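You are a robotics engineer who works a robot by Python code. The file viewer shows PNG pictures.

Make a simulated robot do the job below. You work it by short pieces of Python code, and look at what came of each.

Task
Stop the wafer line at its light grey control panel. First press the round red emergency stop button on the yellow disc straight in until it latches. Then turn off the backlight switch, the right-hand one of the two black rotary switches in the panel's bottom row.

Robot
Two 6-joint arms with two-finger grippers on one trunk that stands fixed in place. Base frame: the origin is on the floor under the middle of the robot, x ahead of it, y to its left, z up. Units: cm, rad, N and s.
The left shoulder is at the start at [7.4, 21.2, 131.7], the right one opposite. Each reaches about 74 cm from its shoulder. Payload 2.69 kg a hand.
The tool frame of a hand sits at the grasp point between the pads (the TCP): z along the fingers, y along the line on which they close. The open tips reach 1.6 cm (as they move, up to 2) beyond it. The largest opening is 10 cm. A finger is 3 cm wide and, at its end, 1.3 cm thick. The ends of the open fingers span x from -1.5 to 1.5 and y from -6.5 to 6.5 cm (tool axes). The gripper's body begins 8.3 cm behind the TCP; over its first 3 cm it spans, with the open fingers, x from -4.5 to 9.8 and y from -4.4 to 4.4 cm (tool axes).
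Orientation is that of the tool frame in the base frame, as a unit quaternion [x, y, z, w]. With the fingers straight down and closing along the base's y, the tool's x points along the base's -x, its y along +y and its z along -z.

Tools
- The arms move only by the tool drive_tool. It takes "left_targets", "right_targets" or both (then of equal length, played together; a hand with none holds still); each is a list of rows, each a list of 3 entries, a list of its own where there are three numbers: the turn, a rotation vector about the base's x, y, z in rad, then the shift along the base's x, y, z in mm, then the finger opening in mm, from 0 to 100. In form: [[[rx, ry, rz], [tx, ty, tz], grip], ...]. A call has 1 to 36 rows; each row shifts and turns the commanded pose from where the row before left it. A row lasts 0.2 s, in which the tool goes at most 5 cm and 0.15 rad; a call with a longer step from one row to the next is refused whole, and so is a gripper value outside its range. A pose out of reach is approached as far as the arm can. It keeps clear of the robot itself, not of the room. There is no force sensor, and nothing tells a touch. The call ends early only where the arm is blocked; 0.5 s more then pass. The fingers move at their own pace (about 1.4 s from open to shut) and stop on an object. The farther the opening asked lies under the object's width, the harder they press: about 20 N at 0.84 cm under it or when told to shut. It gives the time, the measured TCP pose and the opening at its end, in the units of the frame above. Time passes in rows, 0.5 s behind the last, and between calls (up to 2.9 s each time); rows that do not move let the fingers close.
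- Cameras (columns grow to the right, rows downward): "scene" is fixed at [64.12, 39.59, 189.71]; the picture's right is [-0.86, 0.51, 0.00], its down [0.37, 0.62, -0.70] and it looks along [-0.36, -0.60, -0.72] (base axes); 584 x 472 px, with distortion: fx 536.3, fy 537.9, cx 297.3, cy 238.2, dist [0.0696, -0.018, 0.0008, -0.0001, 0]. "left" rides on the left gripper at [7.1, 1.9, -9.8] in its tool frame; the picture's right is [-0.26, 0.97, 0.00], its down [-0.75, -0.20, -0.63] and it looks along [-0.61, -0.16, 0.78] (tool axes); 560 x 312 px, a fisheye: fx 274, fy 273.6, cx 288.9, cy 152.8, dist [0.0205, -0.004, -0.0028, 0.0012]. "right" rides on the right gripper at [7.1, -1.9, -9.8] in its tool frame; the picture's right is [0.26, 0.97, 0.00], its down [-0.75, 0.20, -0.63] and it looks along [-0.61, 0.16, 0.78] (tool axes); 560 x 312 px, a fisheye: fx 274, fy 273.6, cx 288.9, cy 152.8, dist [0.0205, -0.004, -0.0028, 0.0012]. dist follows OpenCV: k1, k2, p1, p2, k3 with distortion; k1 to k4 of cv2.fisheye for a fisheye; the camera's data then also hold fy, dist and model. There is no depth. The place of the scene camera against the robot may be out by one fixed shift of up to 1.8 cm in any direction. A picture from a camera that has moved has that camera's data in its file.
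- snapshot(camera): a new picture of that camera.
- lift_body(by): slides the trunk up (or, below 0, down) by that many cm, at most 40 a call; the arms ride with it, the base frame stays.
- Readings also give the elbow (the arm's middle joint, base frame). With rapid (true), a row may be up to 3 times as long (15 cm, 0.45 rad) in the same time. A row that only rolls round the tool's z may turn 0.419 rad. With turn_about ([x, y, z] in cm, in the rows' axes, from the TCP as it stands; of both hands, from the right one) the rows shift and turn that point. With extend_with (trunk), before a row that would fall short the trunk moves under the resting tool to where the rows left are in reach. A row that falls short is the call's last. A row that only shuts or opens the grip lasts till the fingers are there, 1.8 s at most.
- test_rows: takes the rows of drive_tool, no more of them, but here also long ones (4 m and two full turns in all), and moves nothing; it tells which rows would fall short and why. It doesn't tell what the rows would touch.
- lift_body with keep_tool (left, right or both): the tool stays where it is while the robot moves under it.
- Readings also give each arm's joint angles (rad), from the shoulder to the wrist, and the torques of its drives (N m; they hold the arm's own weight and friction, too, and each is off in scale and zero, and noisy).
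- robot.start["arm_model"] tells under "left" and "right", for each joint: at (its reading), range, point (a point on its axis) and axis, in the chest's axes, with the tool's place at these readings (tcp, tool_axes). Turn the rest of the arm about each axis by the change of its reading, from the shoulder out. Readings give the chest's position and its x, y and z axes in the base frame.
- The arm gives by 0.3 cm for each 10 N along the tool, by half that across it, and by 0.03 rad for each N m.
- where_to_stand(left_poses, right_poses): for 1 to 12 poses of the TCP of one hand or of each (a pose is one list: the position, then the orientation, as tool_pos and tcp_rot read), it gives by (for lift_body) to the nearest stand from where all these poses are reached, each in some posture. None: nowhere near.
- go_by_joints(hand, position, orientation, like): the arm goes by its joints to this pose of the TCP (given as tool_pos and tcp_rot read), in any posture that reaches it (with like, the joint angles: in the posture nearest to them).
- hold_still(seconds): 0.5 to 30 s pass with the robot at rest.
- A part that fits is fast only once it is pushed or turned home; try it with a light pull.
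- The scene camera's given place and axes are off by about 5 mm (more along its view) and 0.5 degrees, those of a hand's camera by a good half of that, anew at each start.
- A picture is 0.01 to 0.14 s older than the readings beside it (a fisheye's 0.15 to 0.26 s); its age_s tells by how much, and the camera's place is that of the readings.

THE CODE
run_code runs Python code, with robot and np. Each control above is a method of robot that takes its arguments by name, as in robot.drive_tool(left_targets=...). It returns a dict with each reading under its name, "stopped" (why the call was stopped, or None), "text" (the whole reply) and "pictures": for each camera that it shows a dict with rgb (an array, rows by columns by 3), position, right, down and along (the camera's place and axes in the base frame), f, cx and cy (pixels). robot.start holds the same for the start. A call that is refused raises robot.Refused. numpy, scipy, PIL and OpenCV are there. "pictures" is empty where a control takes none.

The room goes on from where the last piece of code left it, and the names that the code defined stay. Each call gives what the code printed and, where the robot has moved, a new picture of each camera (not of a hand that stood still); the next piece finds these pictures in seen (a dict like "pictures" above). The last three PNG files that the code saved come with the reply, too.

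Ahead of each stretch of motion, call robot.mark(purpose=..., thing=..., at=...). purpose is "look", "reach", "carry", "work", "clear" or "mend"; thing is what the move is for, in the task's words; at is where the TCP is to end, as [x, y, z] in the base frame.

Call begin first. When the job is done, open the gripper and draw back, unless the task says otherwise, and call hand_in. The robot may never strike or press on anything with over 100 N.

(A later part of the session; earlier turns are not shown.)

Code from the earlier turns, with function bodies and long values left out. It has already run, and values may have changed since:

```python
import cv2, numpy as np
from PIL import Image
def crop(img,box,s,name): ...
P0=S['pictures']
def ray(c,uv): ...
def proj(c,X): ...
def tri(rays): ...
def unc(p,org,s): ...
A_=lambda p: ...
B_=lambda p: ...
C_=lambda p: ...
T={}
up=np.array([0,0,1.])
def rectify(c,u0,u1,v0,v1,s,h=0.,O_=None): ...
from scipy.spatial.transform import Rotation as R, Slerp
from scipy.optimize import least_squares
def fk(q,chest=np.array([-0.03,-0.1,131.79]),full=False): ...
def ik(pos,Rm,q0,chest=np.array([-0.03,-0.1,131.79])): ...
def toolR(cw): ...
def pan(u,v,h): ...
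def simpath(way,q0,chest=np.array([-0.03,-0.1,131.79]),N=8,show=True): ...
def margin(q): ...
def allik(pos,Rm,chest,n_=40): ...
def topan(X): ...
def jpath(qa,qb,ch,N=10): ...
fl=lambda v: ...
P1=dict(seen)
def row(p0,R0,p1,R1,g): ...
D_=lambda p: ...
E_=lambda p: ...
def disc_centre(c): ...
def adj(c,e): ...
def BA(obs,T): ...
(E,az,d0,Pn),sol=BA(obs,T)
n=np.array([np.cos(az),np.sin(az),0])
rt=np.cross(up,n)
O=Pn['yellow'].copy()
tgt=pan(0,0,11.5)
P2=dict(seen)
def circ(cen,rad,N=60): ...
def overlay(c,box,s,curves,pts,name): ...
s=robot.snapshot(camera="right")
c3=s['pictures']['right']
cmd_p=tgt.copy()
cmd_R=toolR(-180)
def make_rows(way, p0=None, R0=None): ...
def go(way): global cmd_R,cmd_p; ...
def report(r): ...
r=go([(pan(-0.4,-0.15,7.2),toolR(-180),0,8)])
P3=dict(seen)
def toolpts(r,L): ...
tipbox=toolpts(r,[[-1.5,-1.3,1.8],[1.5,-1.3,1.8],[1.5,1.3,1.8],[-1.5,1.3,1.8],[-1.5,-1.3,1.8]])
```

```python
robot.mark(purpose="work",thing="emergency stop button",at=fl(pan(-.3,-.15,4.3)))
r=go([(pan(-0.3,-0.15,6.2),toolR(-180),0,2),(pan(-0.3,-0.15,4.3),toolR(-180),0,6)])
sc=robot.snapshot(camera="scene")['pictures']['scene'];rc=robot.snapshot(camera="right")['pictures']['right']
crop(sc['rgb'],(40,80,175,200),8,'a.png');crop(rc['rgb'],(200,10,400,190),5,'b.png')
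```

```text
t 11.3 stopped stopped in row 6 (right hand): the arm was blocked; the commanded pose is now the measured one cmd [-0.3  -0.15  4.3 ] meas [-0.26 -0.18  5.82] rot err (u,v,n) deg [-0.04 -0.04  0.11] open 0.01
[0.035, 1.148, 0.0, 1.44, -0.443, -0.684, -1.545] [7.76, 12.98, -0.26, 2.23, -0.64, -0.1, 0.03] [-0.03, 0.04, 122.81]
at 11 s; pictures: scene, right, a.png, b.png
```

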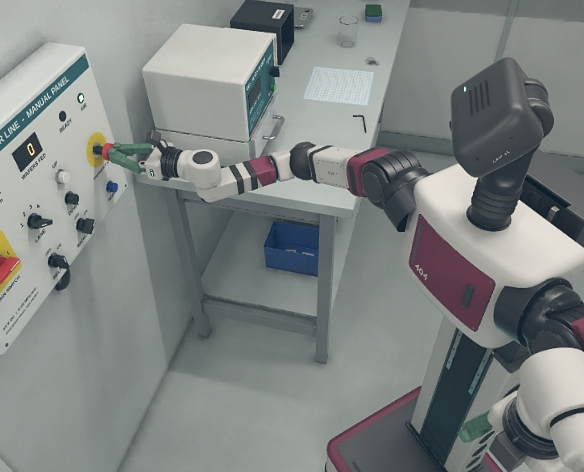

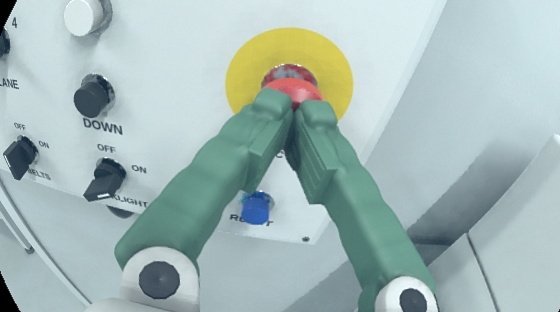

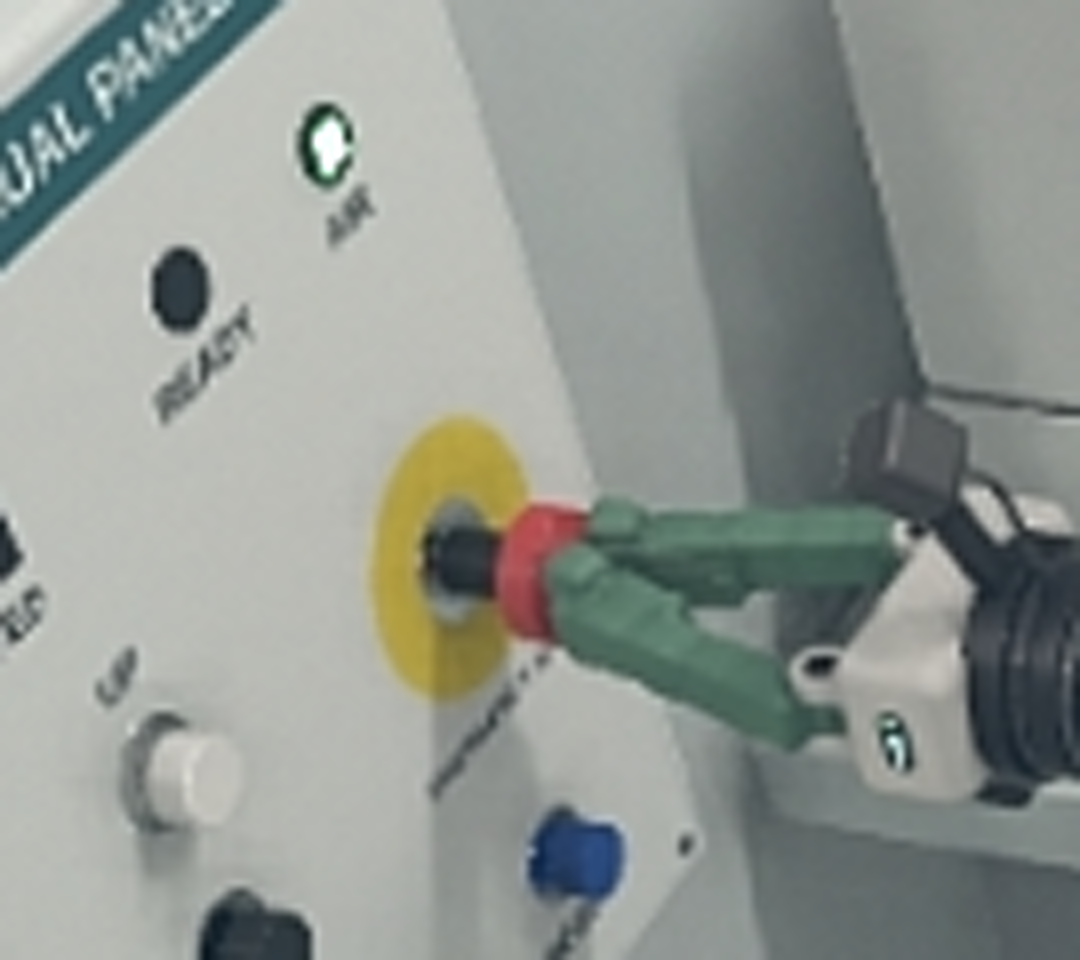

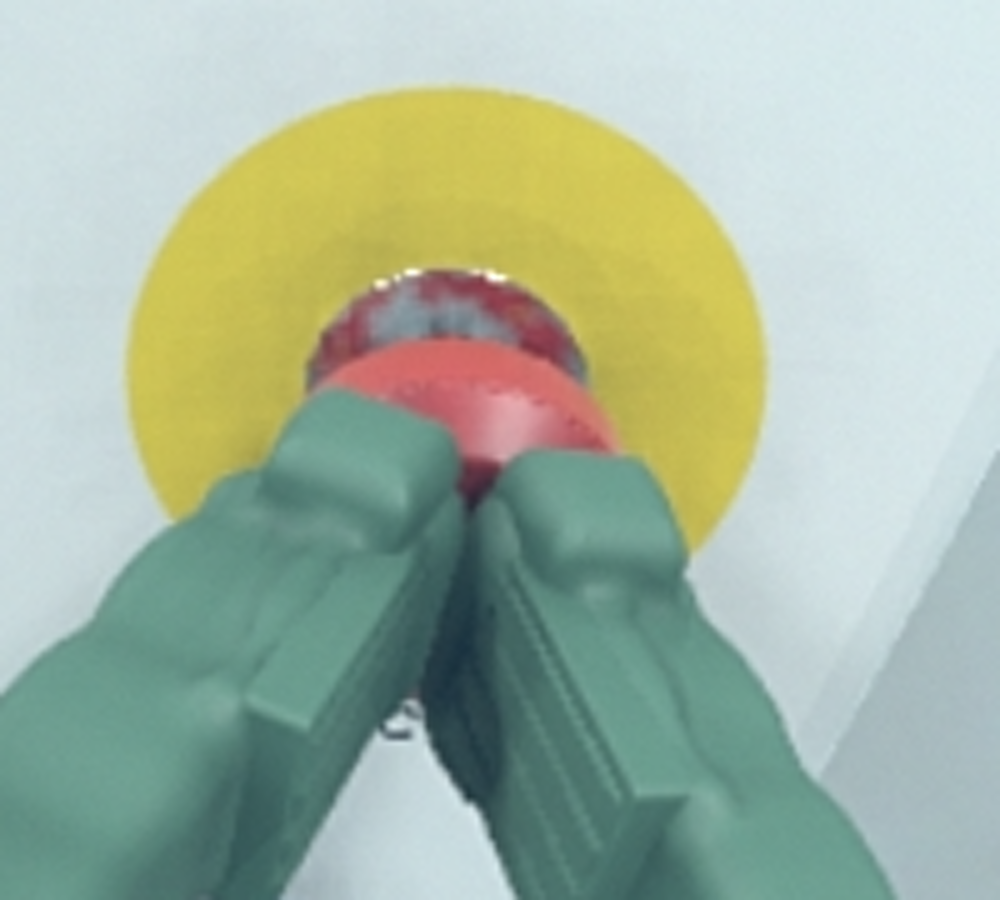

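```python
P4={'scene':sc,'right':rc};r4=r
cmd_p=np.array(r['right_tool_pos']);cmd_R=R.from_quat(r['right_tcp_rot']).as_matrix()
crop(rc['rgb'],(70,135,160,220),12,'a.png')
crop(P3['right']['rgb'],(80,125,170,210),12,'b.png')
av=np.mean([p['scene']['rgb'].astype(float) for p in (P0,P1,P2,P3,P4)],0)
av=(255*(av/255)**.6).astype(np.uint8)
crop(av,(65,205,110,250),22,'c.png')
```

```text
at 11 s; pictures: a.png, b.png, c.png
```

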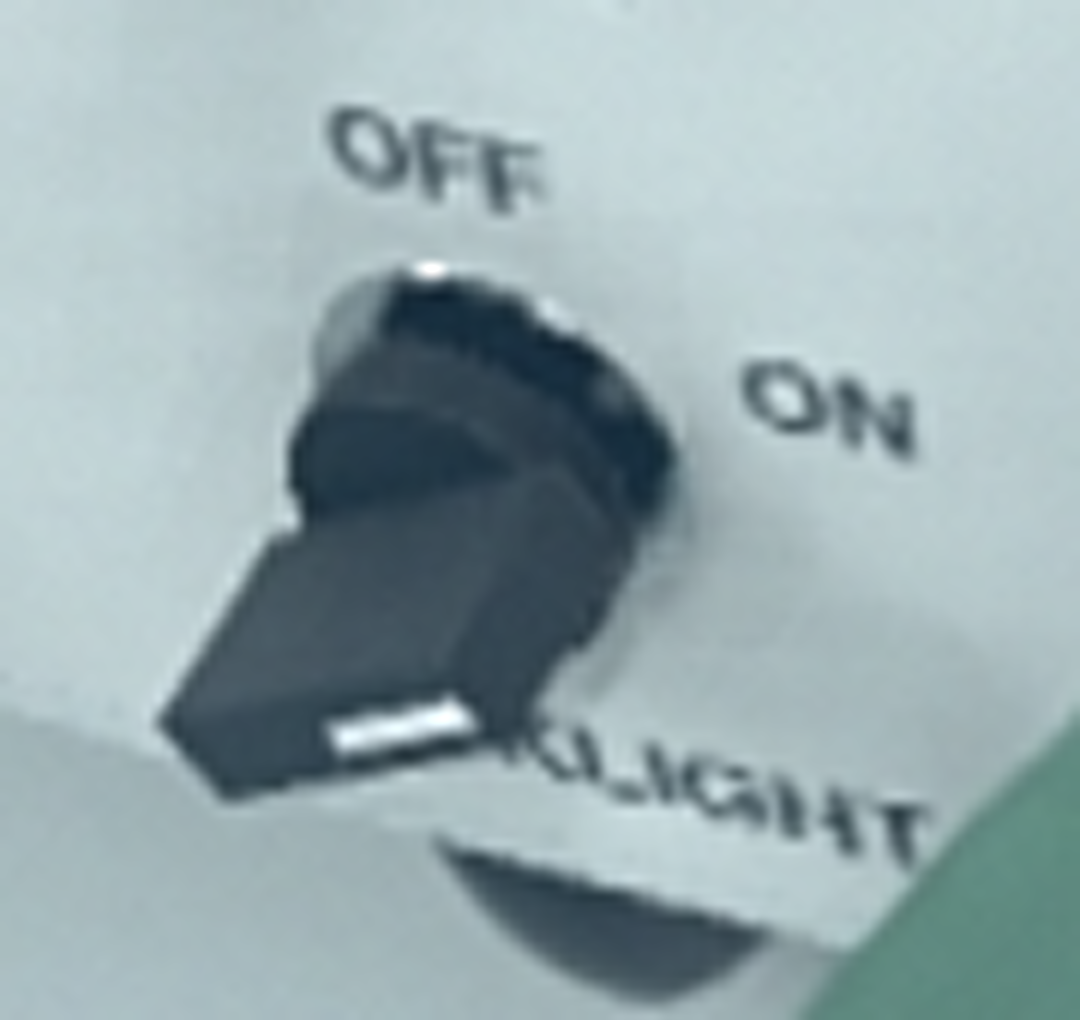

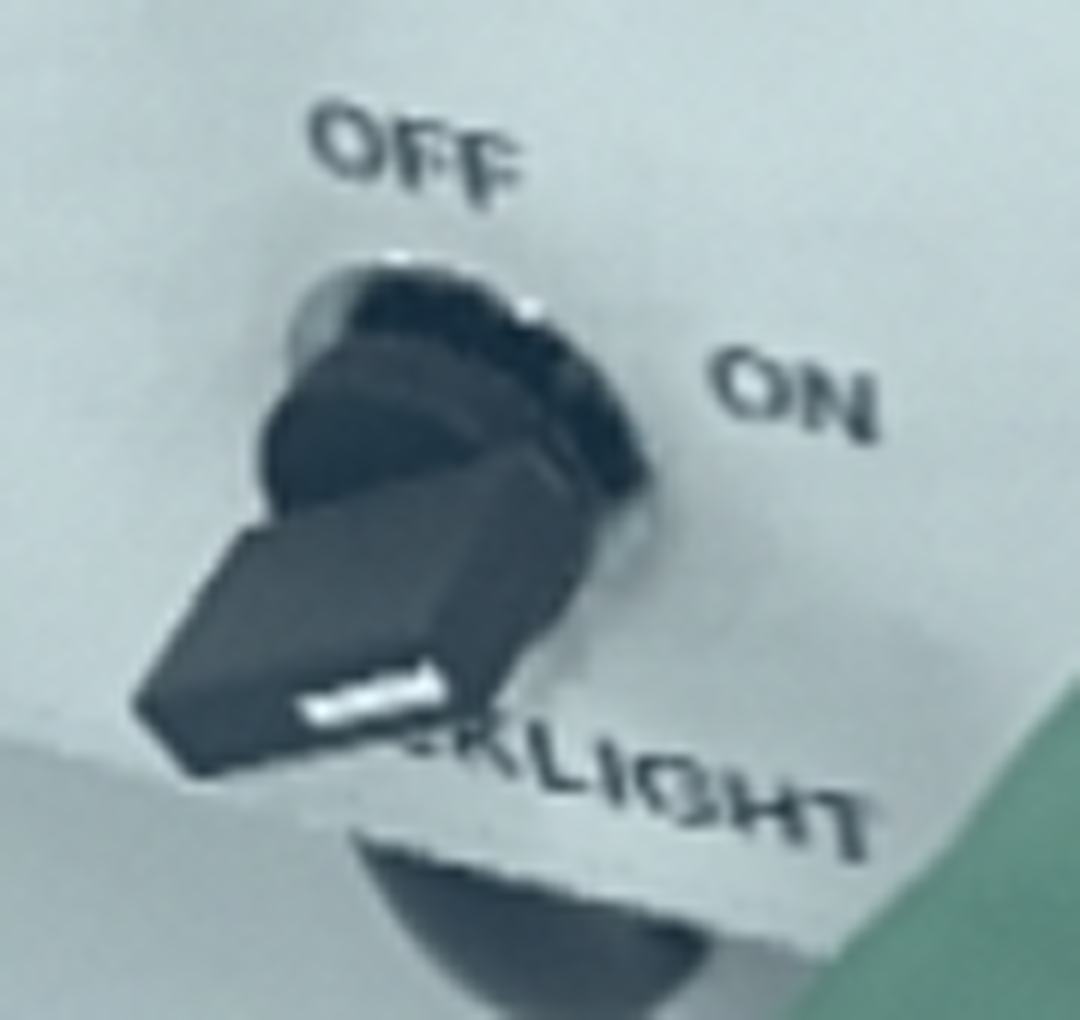

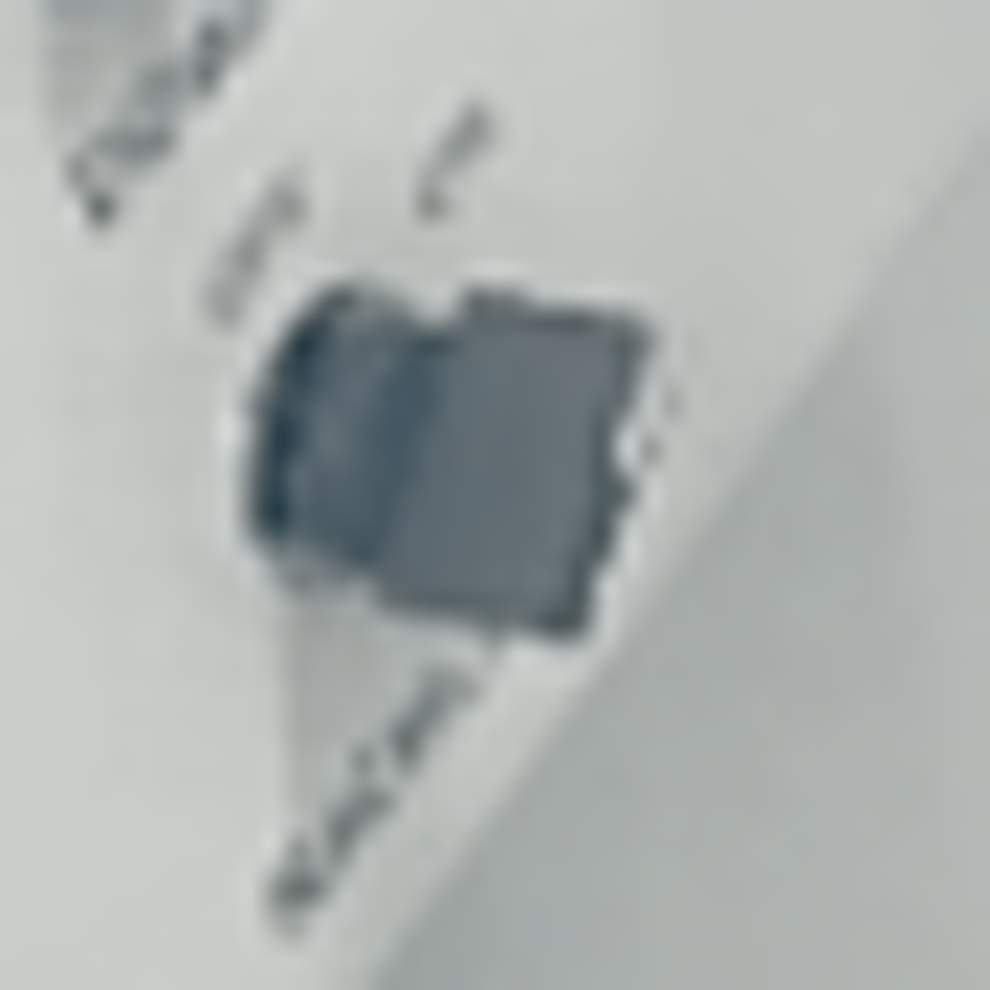

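```python
def lever_pts(x):
    u,v,a,L,w,ht,hb=x[:7]
    d=np.array([np.sin(a),np.cos(a)]);p=np.array([-np.cos(a),np.sin(a)]) # d to the mark's end, p to the upper side
    o={}
    for nm,sl in(('h',1),('t',-1)):
        for nm2,sw in(('u',1),('l',-1)):
            for nm3,h in(('T',ht),('B',hb)):
                q=np.array([u,v])+sl*d*L/2+sw*p*w/2;o[nm+nm2+nm3]=pan(q[0],q[1],h)
    return o
G4=lambda p:unc(p,(70,135),12);G3=lambda p:unc(p,(80,125),12);GS=lambda p:unc(p,(65,205),22)
views=[(adj(P4['right'],E['right']),G4,{'tuT':(157,722),'tlT':(228,805),'tuB':(272,538),'huB':(555,462),'hlT':(525,728),'off':(438,160),'on':(830,410)}),
(adj(P3['right'],E['right']),G3,{'tuT':(131,704),'tlT':(197,782),'tuB':(243,530),'huB':(527,440),'hlT':(492,707),'off':(416,155),'on':(795,396)}),
(adj(P0['scene'],E['scene']),GS,{'huT':(645,325),'tuT':(570,640),'huB':(465,295),'tuB':(378,603),'off':(255,248),'on':(455,160)})]
def f(x):
    o=lever_pts(x);o['off']=pan(x[0],x[1]+x[7],0);o['on']=pan(x[8],x[9],0);res=[]
    for i,(c,G,ob) in enumerate(views):
        sh=x[10+3*i:13+3*i]
        for k,p in ob.items(): res+=list((proj(c,o[k]+sh[0]*rt+sh[1]*up+sh[2]*n)[0]-G(p))/.5)
        res+=list(sh/(.15 if i<2 else .4))
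    return np.array(res)
s=least_squares(f,np.r_[-13.5,-11,1.05,3.2,.8,3.3,1.2,2.8,-10.5,-9.8,np.zeros(9)]);x=s.x
print('u,v',x[:2].round(2),'angle',np.degrees(x[2]).round(1),'L,w,top,bottom',x[3:7].round(2),'off',x[7].round(2),'on',x[8:10].round(2),x[10:].round(2),np.sqrt(np.mean(s.fun**2)))
LV=x
for p in (P2,P3,P4):
    c=adj(p['right'],E['right']);print(disc_centre(c)[1].round(2),disc_centre(p['right'])[1].round(2))
```

```text
u,v [-14.1  -11.32] angle 58.3 L,w,top,bottom [3.5  0.85 3.   1.1 ] off 2.8 on [-11.1  -10.08] [-0.12  0.05  0.07  0.05 -0.09  0.05  0.48  0.28  0.1 ] 0.6511856050347148
[5.43 6.18 4.01] [5.7  6.28 4.03]
[5.59 6.22 4.04] [5.85 6.34 4.05]
[5.45 6.1  4.05] [5.71 6.23 4.07]
at 11 s; pictures: none, as the robot has not moved
```

```python
SW=np.array([-13.8,-11.25])
st=topan(cmd_p)
robot.mark(purpose="clear",thing="emergency stop button",at=fl(pan(st[0],st[1],7.8)))
B=[st,st+[0,0,6.],np.r_[SW,11.],np.r_[SW,7.2]]
bez=lambda s:(1-s)**3*B[0]+3*s*(1-s)**2*B[1]+3*s*s*(1-s)*B[2]+s**3*B[3]
N=13;way=[]
ss=[.04,.1,.18,.27,.37,.47,.57,.67,.76,.84,.91,.97,1.]
ang=[0,0,3,9,16,24,32,40,47,53,57,59.5,60]
for i in range(N):
    way.append((pan(*bez(ss[i])),toolR(-180+ang[i]),0 if i<2 else 32,1))
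    print(bez(ss[i]).round(1),end=' ')
rows,_,_=make_rows(way);print(robot.test_rows(right_targets=rows)['text'])
robot.mark(purpose="reach",thing="backlight switch",at=fl(pan(*SW,3.5)))
r=go(way)
P5={'scene':robot.snapshot(camera="scene")['pictures']['scene'],'right':robot.snapshot(camera="right")['pictures']['right']};r5=r
a=cv2.resize(P0['scene']['rgb'][95:180,50:135],None,fx=7,fy=7,interpolation=cv2.INTER_CUBIC);b=cv2.resize(P5['scene']['rgb'][95:180,50:135],None,fx=7,fy=7,interpolation=cv2.INTER_CUBIC)
Image.fromarray(np.hstack([a,b])).save('a.png')
crop(P5['right']['rgb'],(200,10,400,190),6,'b.png')
```

```text
[-0.3 -0.2  6.5] [-0.6 -0.5  7.4] [-1.4 -1.1  8.4] [-2.7 -2.2  9.3] [-4.4 -3.6  9.9] [-6.4 -5.2 10.2] [-8.4 -6.9 10.1] [-10.3  -8.4   9.9] [-11.8  -9.6   9.4] [-12.9 -10.5   8.8] [-13.5 -11.    8.2] [-13.8 -11.2   7.5] [-13.8 -11.2   7.2] every row is in reach
t 14.3 stopped None cmd [-13.8  -11.25   7.2 ] meas [-13.91 -11.15   6.97] rot err (u,v,n) deg [0.06 0.1  0.05] open 3.19
[0.339, 0.618, 0.0, 1.121, -1.038, -0.635, -0.443] [10.36, 8.7, -0.19, 5.39, -0.48, -0.11, -0.02] [0.06, -0.03, 122.65]
at 14 s; pictures: scene, right, a.png, b.png
```

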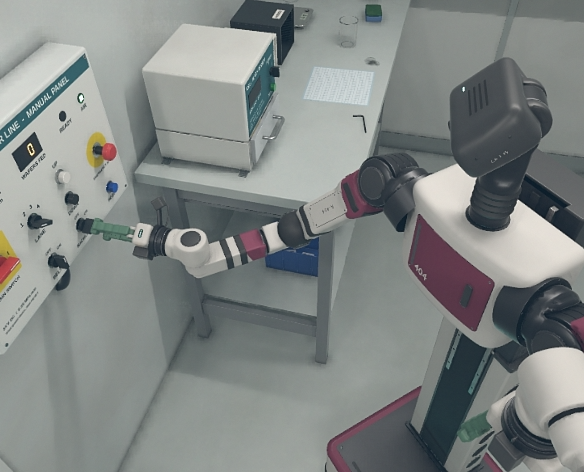

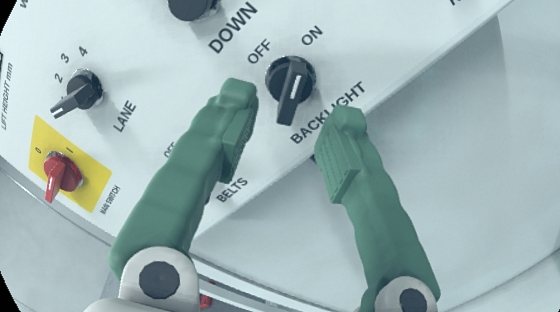

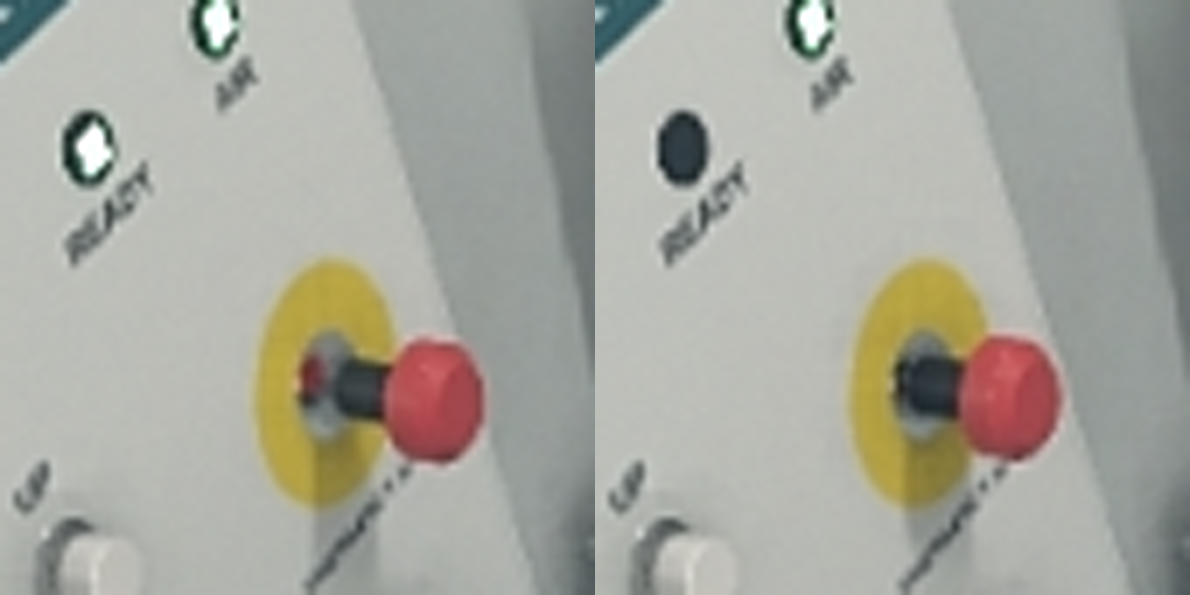

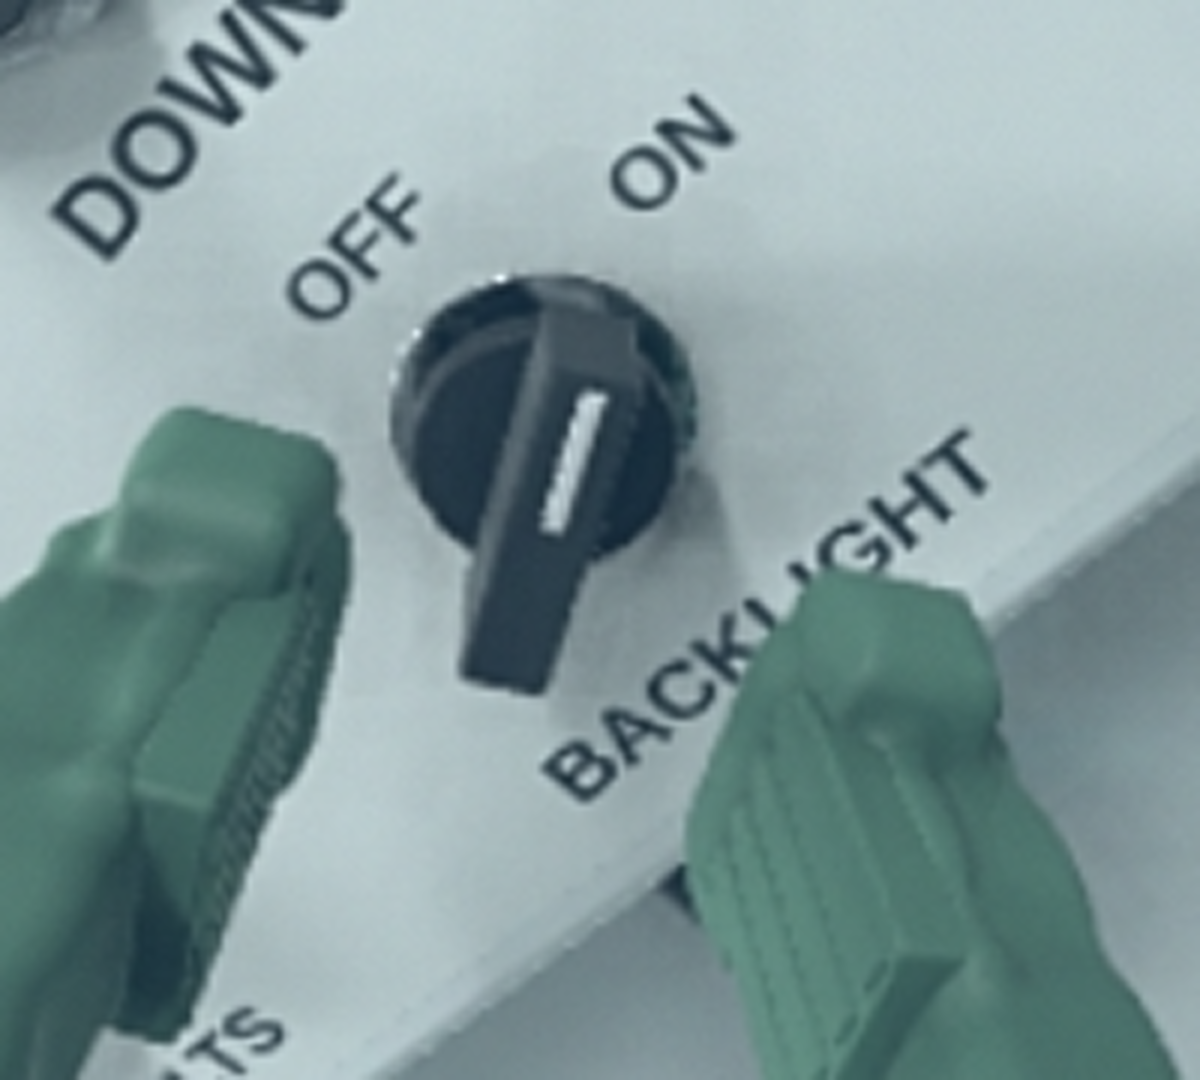

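```python
G5=lambda p:unc(p,(200,10),6)
def onh(c,uv,h):
    o,d=ray(c,uv);t=((pan(0,0,h)-o)@n)/(d@n);return topan(o+t*d)
for nm,c in(('raw',P5['right']),('adj',adj(P5['right'],E['right']))):
    for ht in (2.8,3.0,3.2):
        q=np.array([onh(c,G5(p),ht) for p in [(461,680),(546,696),(556,362),(640,388)]])
        d=q[2:].mean(0)-q[:2].mean(0);m=onh(c,G5((594,393)),ht)-onh(c,G5((551,532)),ht)
        print(nm,ht,'centre',q.mean(0).round(2),'L',np.linalg.norm(d).round(2),'w',np.linalg.norm(q[0]-q[1]).round(2),'ang',np.degrees(np.arctan2(d[0],d[1])).round(1),np.degrees(np.arctan2(m[0],m[1])).round(1))
    rim=np.array([onh(c,G5(p),0.15)[:2] for p in [(390,410),(417,333),(470,290),(545,273),(620,290),(680,350),(697,410),(688,460)]])
    x=least_squares(lambda x:np.hypot(*(rim-x[:2]).T)-x[2],[-13.8,-11.2,1.6]).x
    print(nm,'collar',x.round(2),'off',onh(c,G5((360,248)),0).round(2),'on',onh(c,G5((673,155)),0).round(2))
print('tool',topan(r5['right_tool_pos']).round(2))
fb=[toolpts(r5,[[-1.5,s*1.6,1.9],[1.5,s*1.6,1.9],[1.5,s*2.9,1.9],[-1.5,s*2.9,1.9],[-1.5,s*1.6,1.9]]) for s in(-1,1)]
lp=lever_pts(np.r_[-13.8,-11.25,np.radians(60),LV[3:7]])
lv=[np.array([lp[k+z] for k in('hu','hl','tl','tu','hu')]) for z in 'TB']
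overlay(P5['right'],(200,10,400,190),6,fb+lv,[],'a.png')
overlay(adj(P5['scene'],E['scene']),(65,195,145,255),14,fb+lv,[],'b.png')
```

```text
raw 2.8 centre [-13.71 -11.3    2.8 ] L 3.53 w 0.88 ang 59.7 59.9
raw 3.0 centre [-13.64 -11.23   3.  ] L 3.48 w 0.87 ang 59.7 59.9
raw 3.2 centre [-13.56 -11.15   3.2 ] L 3.43 w 0.86 ang 59.7 59.9
raw collar [-13.65 -11.18   1.68] off [-13.65  -8.45  -0.  ] on [-10.63 -10.03  -0.  ]
adj 2.8 centre [-13.72 -11.01   2.8 ] L 3.52 w 0.88 ang 59.6 59.9
adj 3.0 centre [-13.64 -10.93   3.  ] L 3.47 w 0.87 ang 59.6 59.9
adj 3.2 centre [-13.57 -10.86   3.2 ] L 3.42 w 0.85 ang 59.6 59.9
adj collar [-13.67 -10.9    1.67] off [-13.67  -8.18   0.  ] on [-10.66  -9.75   0.  ]
tool [-13.91 -11.15   6.97]
at 14 s; pictures: a.png, b.png
```

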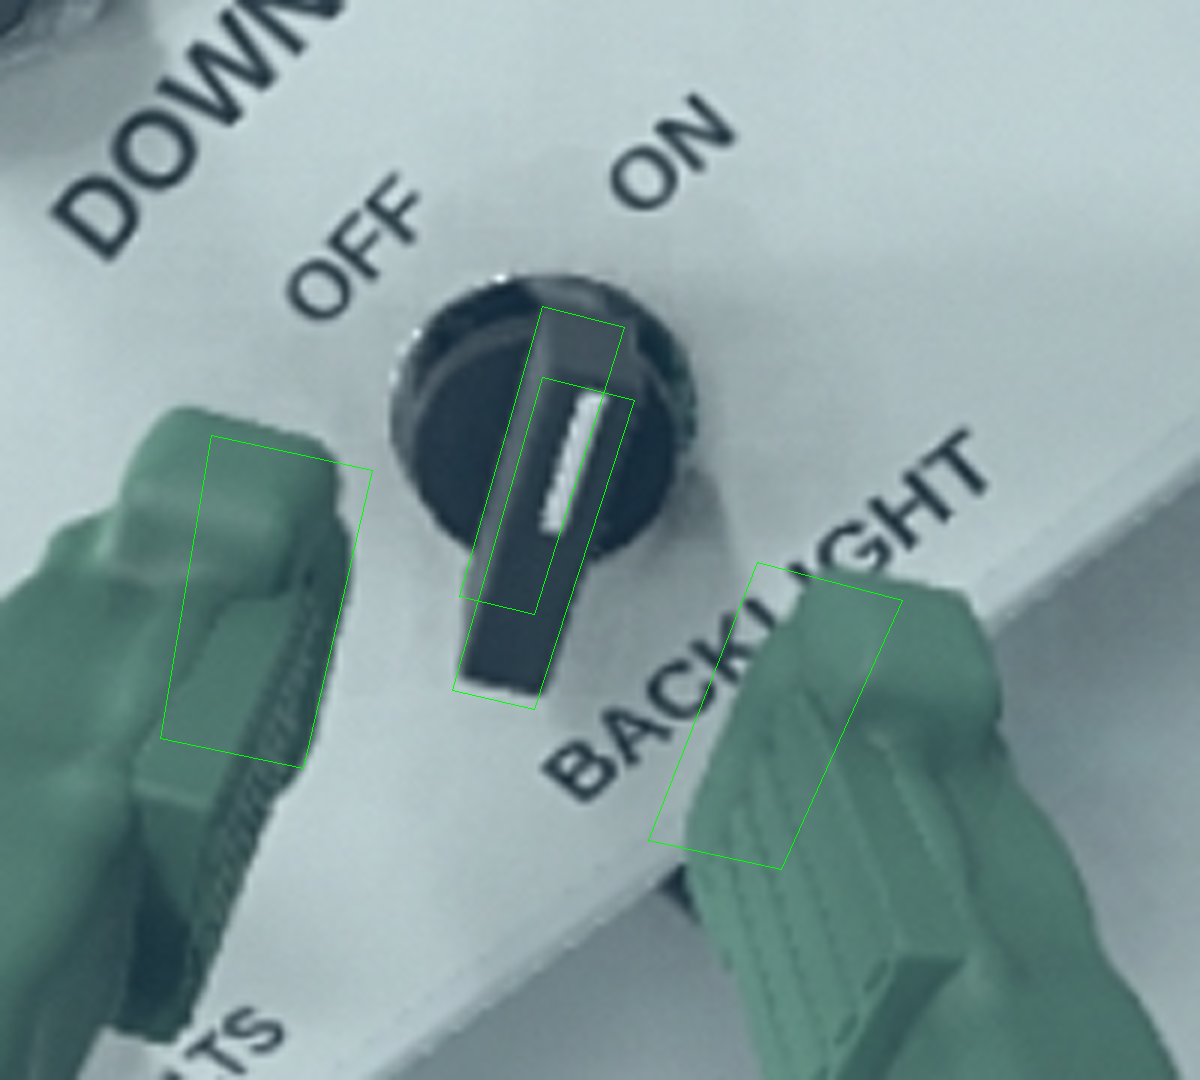

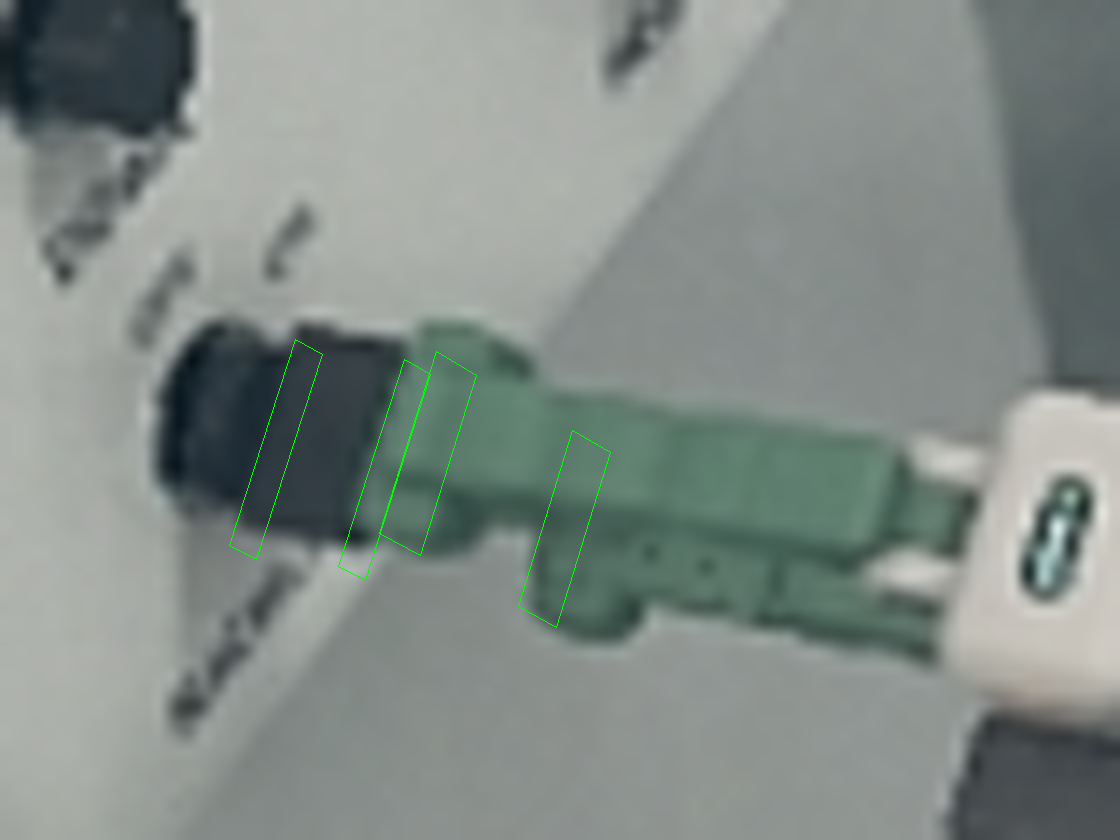

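```python
SW=np.array([-13.58,-11.24])
robot.mark(purpose="reach",thing="backlight switch",at=fl(pan(*SW,3.7)))
r=go([(pan(*SW,5.6),toolR(-120),22,2),(pan(*SW,3.7),toolR(-120),22,3),(pan(*SW,3.7),toolR(-120),0,1)])
P6={'scene':robot.snapshot(camera="scene")['pictures']['scene'],'right':robot.snapshot(camera="right")['pictures']['right']};r6=r
crop(P6['right']['rgb'],(200,10,400,190),6,'a.png');crop(P6['scene']['rgb'],(65,195,145,255),14,'b.png')
```

```text
t 16.6 stopped None cmd [-13.58 -11.24   3.7 ] meas [-13.5  -11.32   3.52] rot err (u,v,n) deg [ 0.24 -0.03 -0.07] open 0.87
[0.452, 0.661, 0.0, 0.866, -1.194, -0.52, -0.241] [10.0, 8.34, -0.25, 4.78, -0.12, -0.32, -0.03] [0.06, -0.01, 122.65]
at 17 s; pictures: scene, right, a.png, b.png
```

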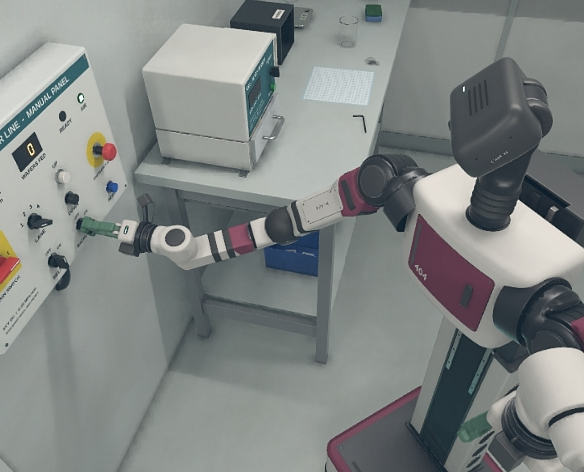

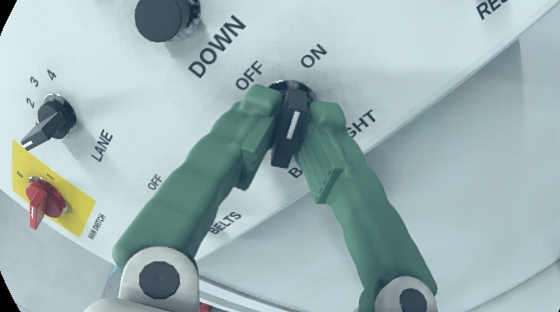

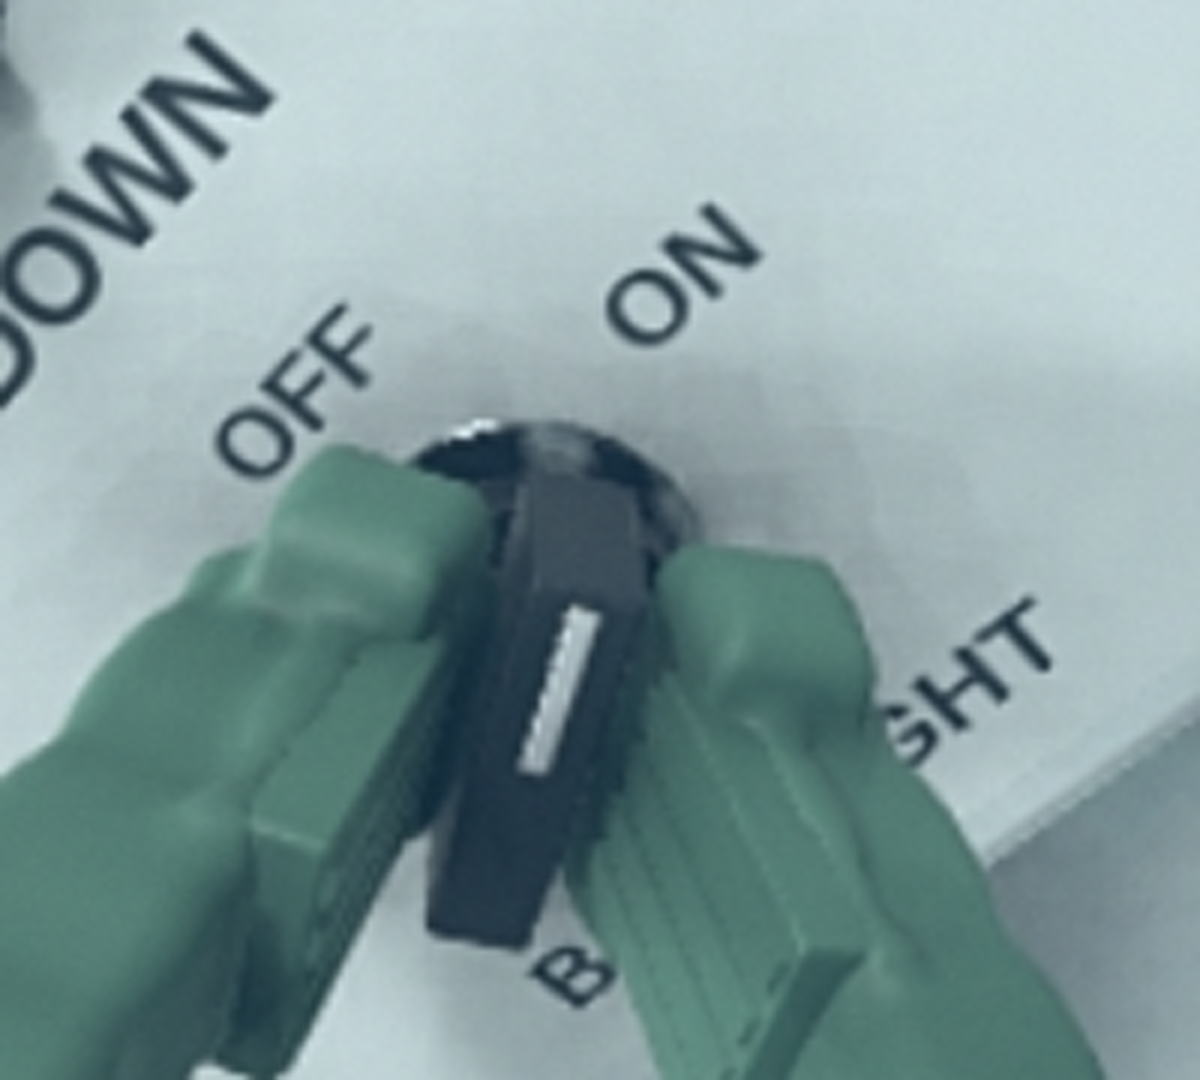

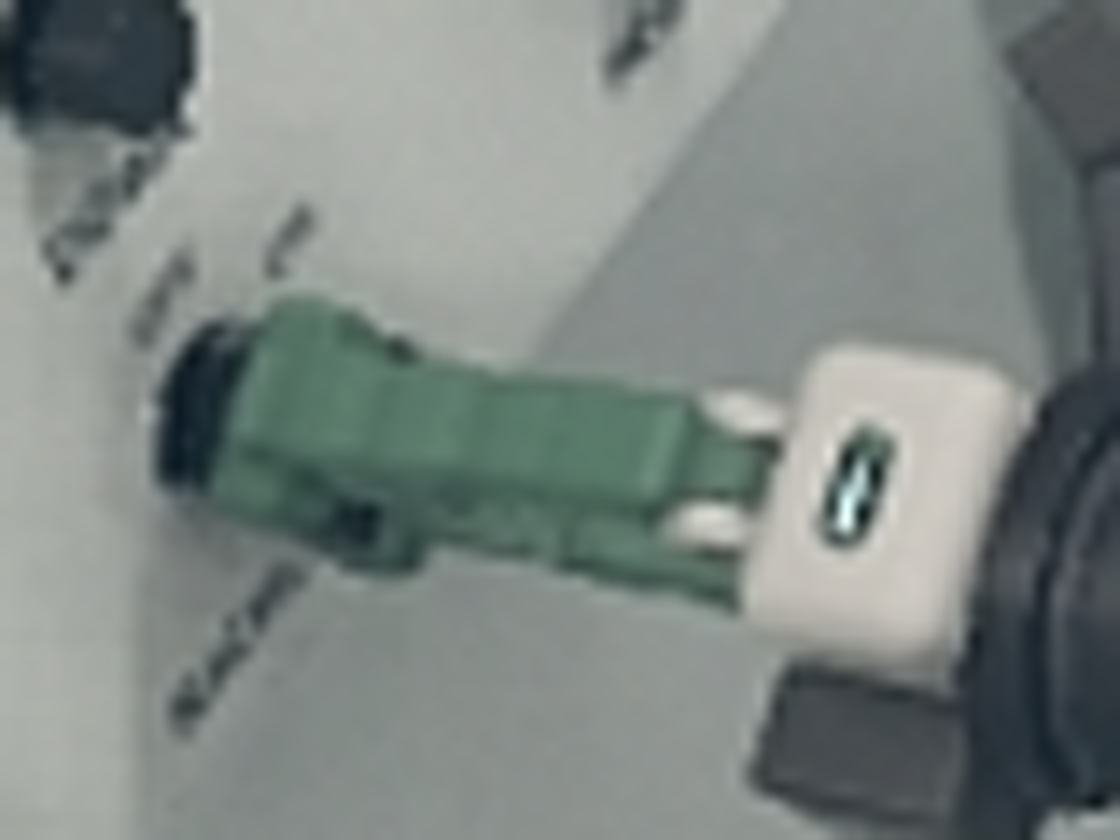

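```python
robot.mark(purpose="work",thing="backlight switch",at=fl(pan(*SW,3.7)))
r=go([(pan(*SW,3.7),toolR(-180),0,8)])
P7={'scene':robot.snapshot(camera="scene")['pictures']['scene'],'right':robot.snapshot(camera="right")['pictures']['right']};r7=r
crop(P7['right']['rgb'],(200,10,400,190),6,'a.png')
```

```text
t 18.6 stopped None cmd [-13.58 -11.24   3.7 ] meas [-13.53 -11.3    3.52] rot err (u,v,n) deg [0.09 0.08 0.22] open 0.87
[0.452, 0.66, 0.0, 0.869, -1.185, -0.524, -1.302] [10.44, 8.49, -0.23, 4.3, -0.27, -0.31, -0.02] [0.09, -0.03, 122.65]
at 19 s; pictures: scene, right, a.png
```

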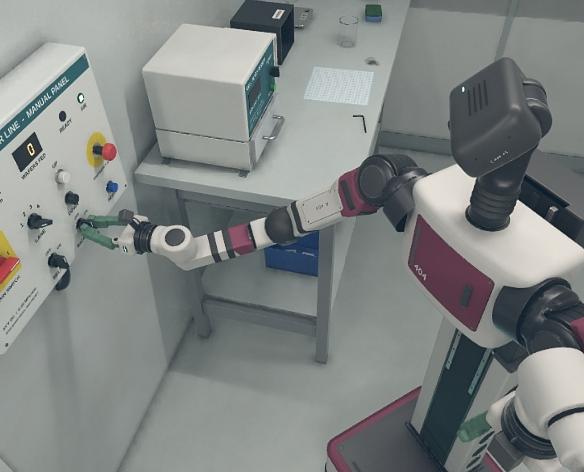

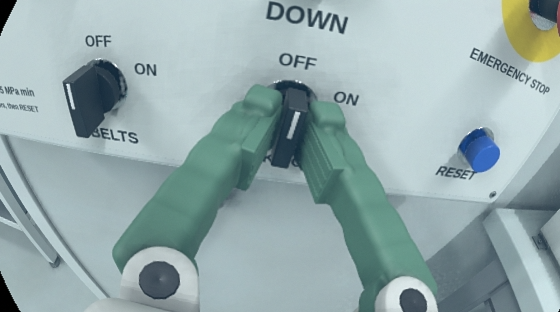

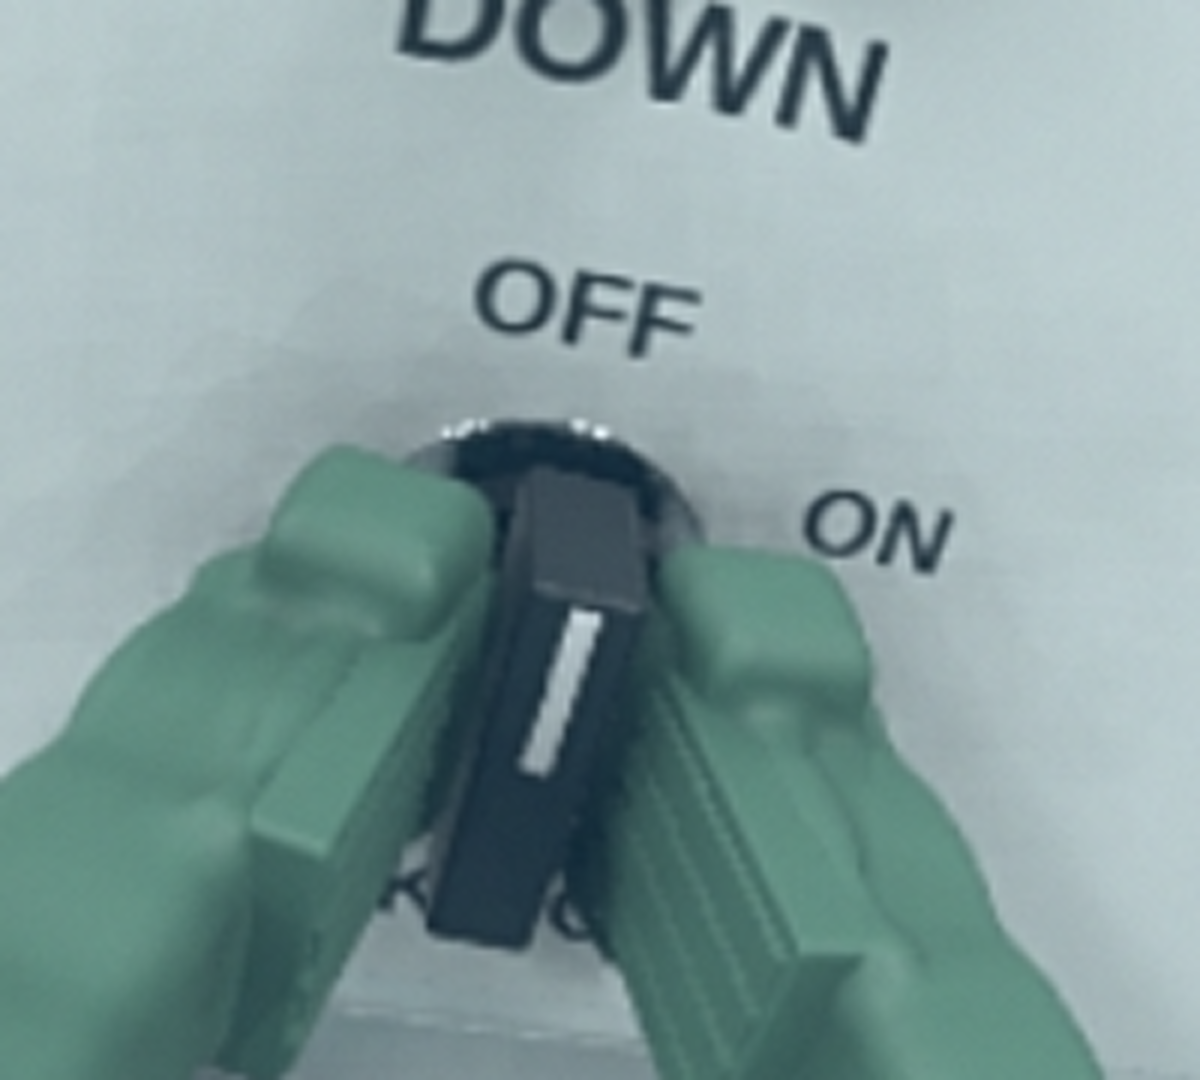

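```python
way=[(pan(*SW,3.7),toolR(-180),30,1),(pan(*SW,7),toolR(-180),30,2),(pan(*SW,17),toolR(-180),100,4),(pan(*SW,19),toolR(-180),100,2)]
rows,_,_=make_rows(way);t=robot.test_rows(right_targets=rows)['text'];print(t)
if 'every row' in t:
    robot.mark(purpose="clear",thing="backlight switch",at=fl(pan(*SW,19)))
    r=go(way)
    P8={'scene':robot.snapshot(camera="scene")['pictures']['scene'],'right':robot.snapshot(camera="right")['pictures']['right']}
    a=cv2.resize(P0['scene']['rgb'][60:310,0:140],None,fx=4.5,fy=4.5,interpolation=cv2.INTER_CUBIC);b=cv2.resize(P8['scene']['rgb'][60:310,0:140],None,fx=4.5,fy=4.5,interpolation=cv2.INTER_CUBIC)
    Image.fromarray(np.hstack([a,b])).save('a.png')
    crop(P8['right']['rgb'],(130,0,430,130),5,'b.png')
    def redc(p):
        im=p['rgb'][135:170,95:130].astype(float);w=np.clip(im[...,0]-im[...,1]-35,0,None);yy,xx=np.mgrid[135:170,95:130];return np.round([(w*xx).sum()/w.sum(),(w*yy).sum()/w.sum()],2)
    print('red head centre px: start',redc(P0['scene']),'after press',redc(P5['scene']),'now',redc(P8['scene']))
```

```text
every row is in reach
t 21.4 stopped None cmd [-13.58 -11.24  19.  ] meas [-13.35 -11.25  18.93] rot err (u,v,n) deg [-0.    0.22  0.  ] open 10.02
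[0.047, 0.445, 0.0, 1.712, -0.974, -0.876, -1.794] [7.52, 5.27, -0.29, 5.11, -0.9, 0.24, 0.08] [0.04, -0.01, 122.65]
red head centre px: start [111.28 151.27] after press [108.52 150.75] now [108.53 150.76]
at 21 s; pictures: scene, right, a.png, b.png
```

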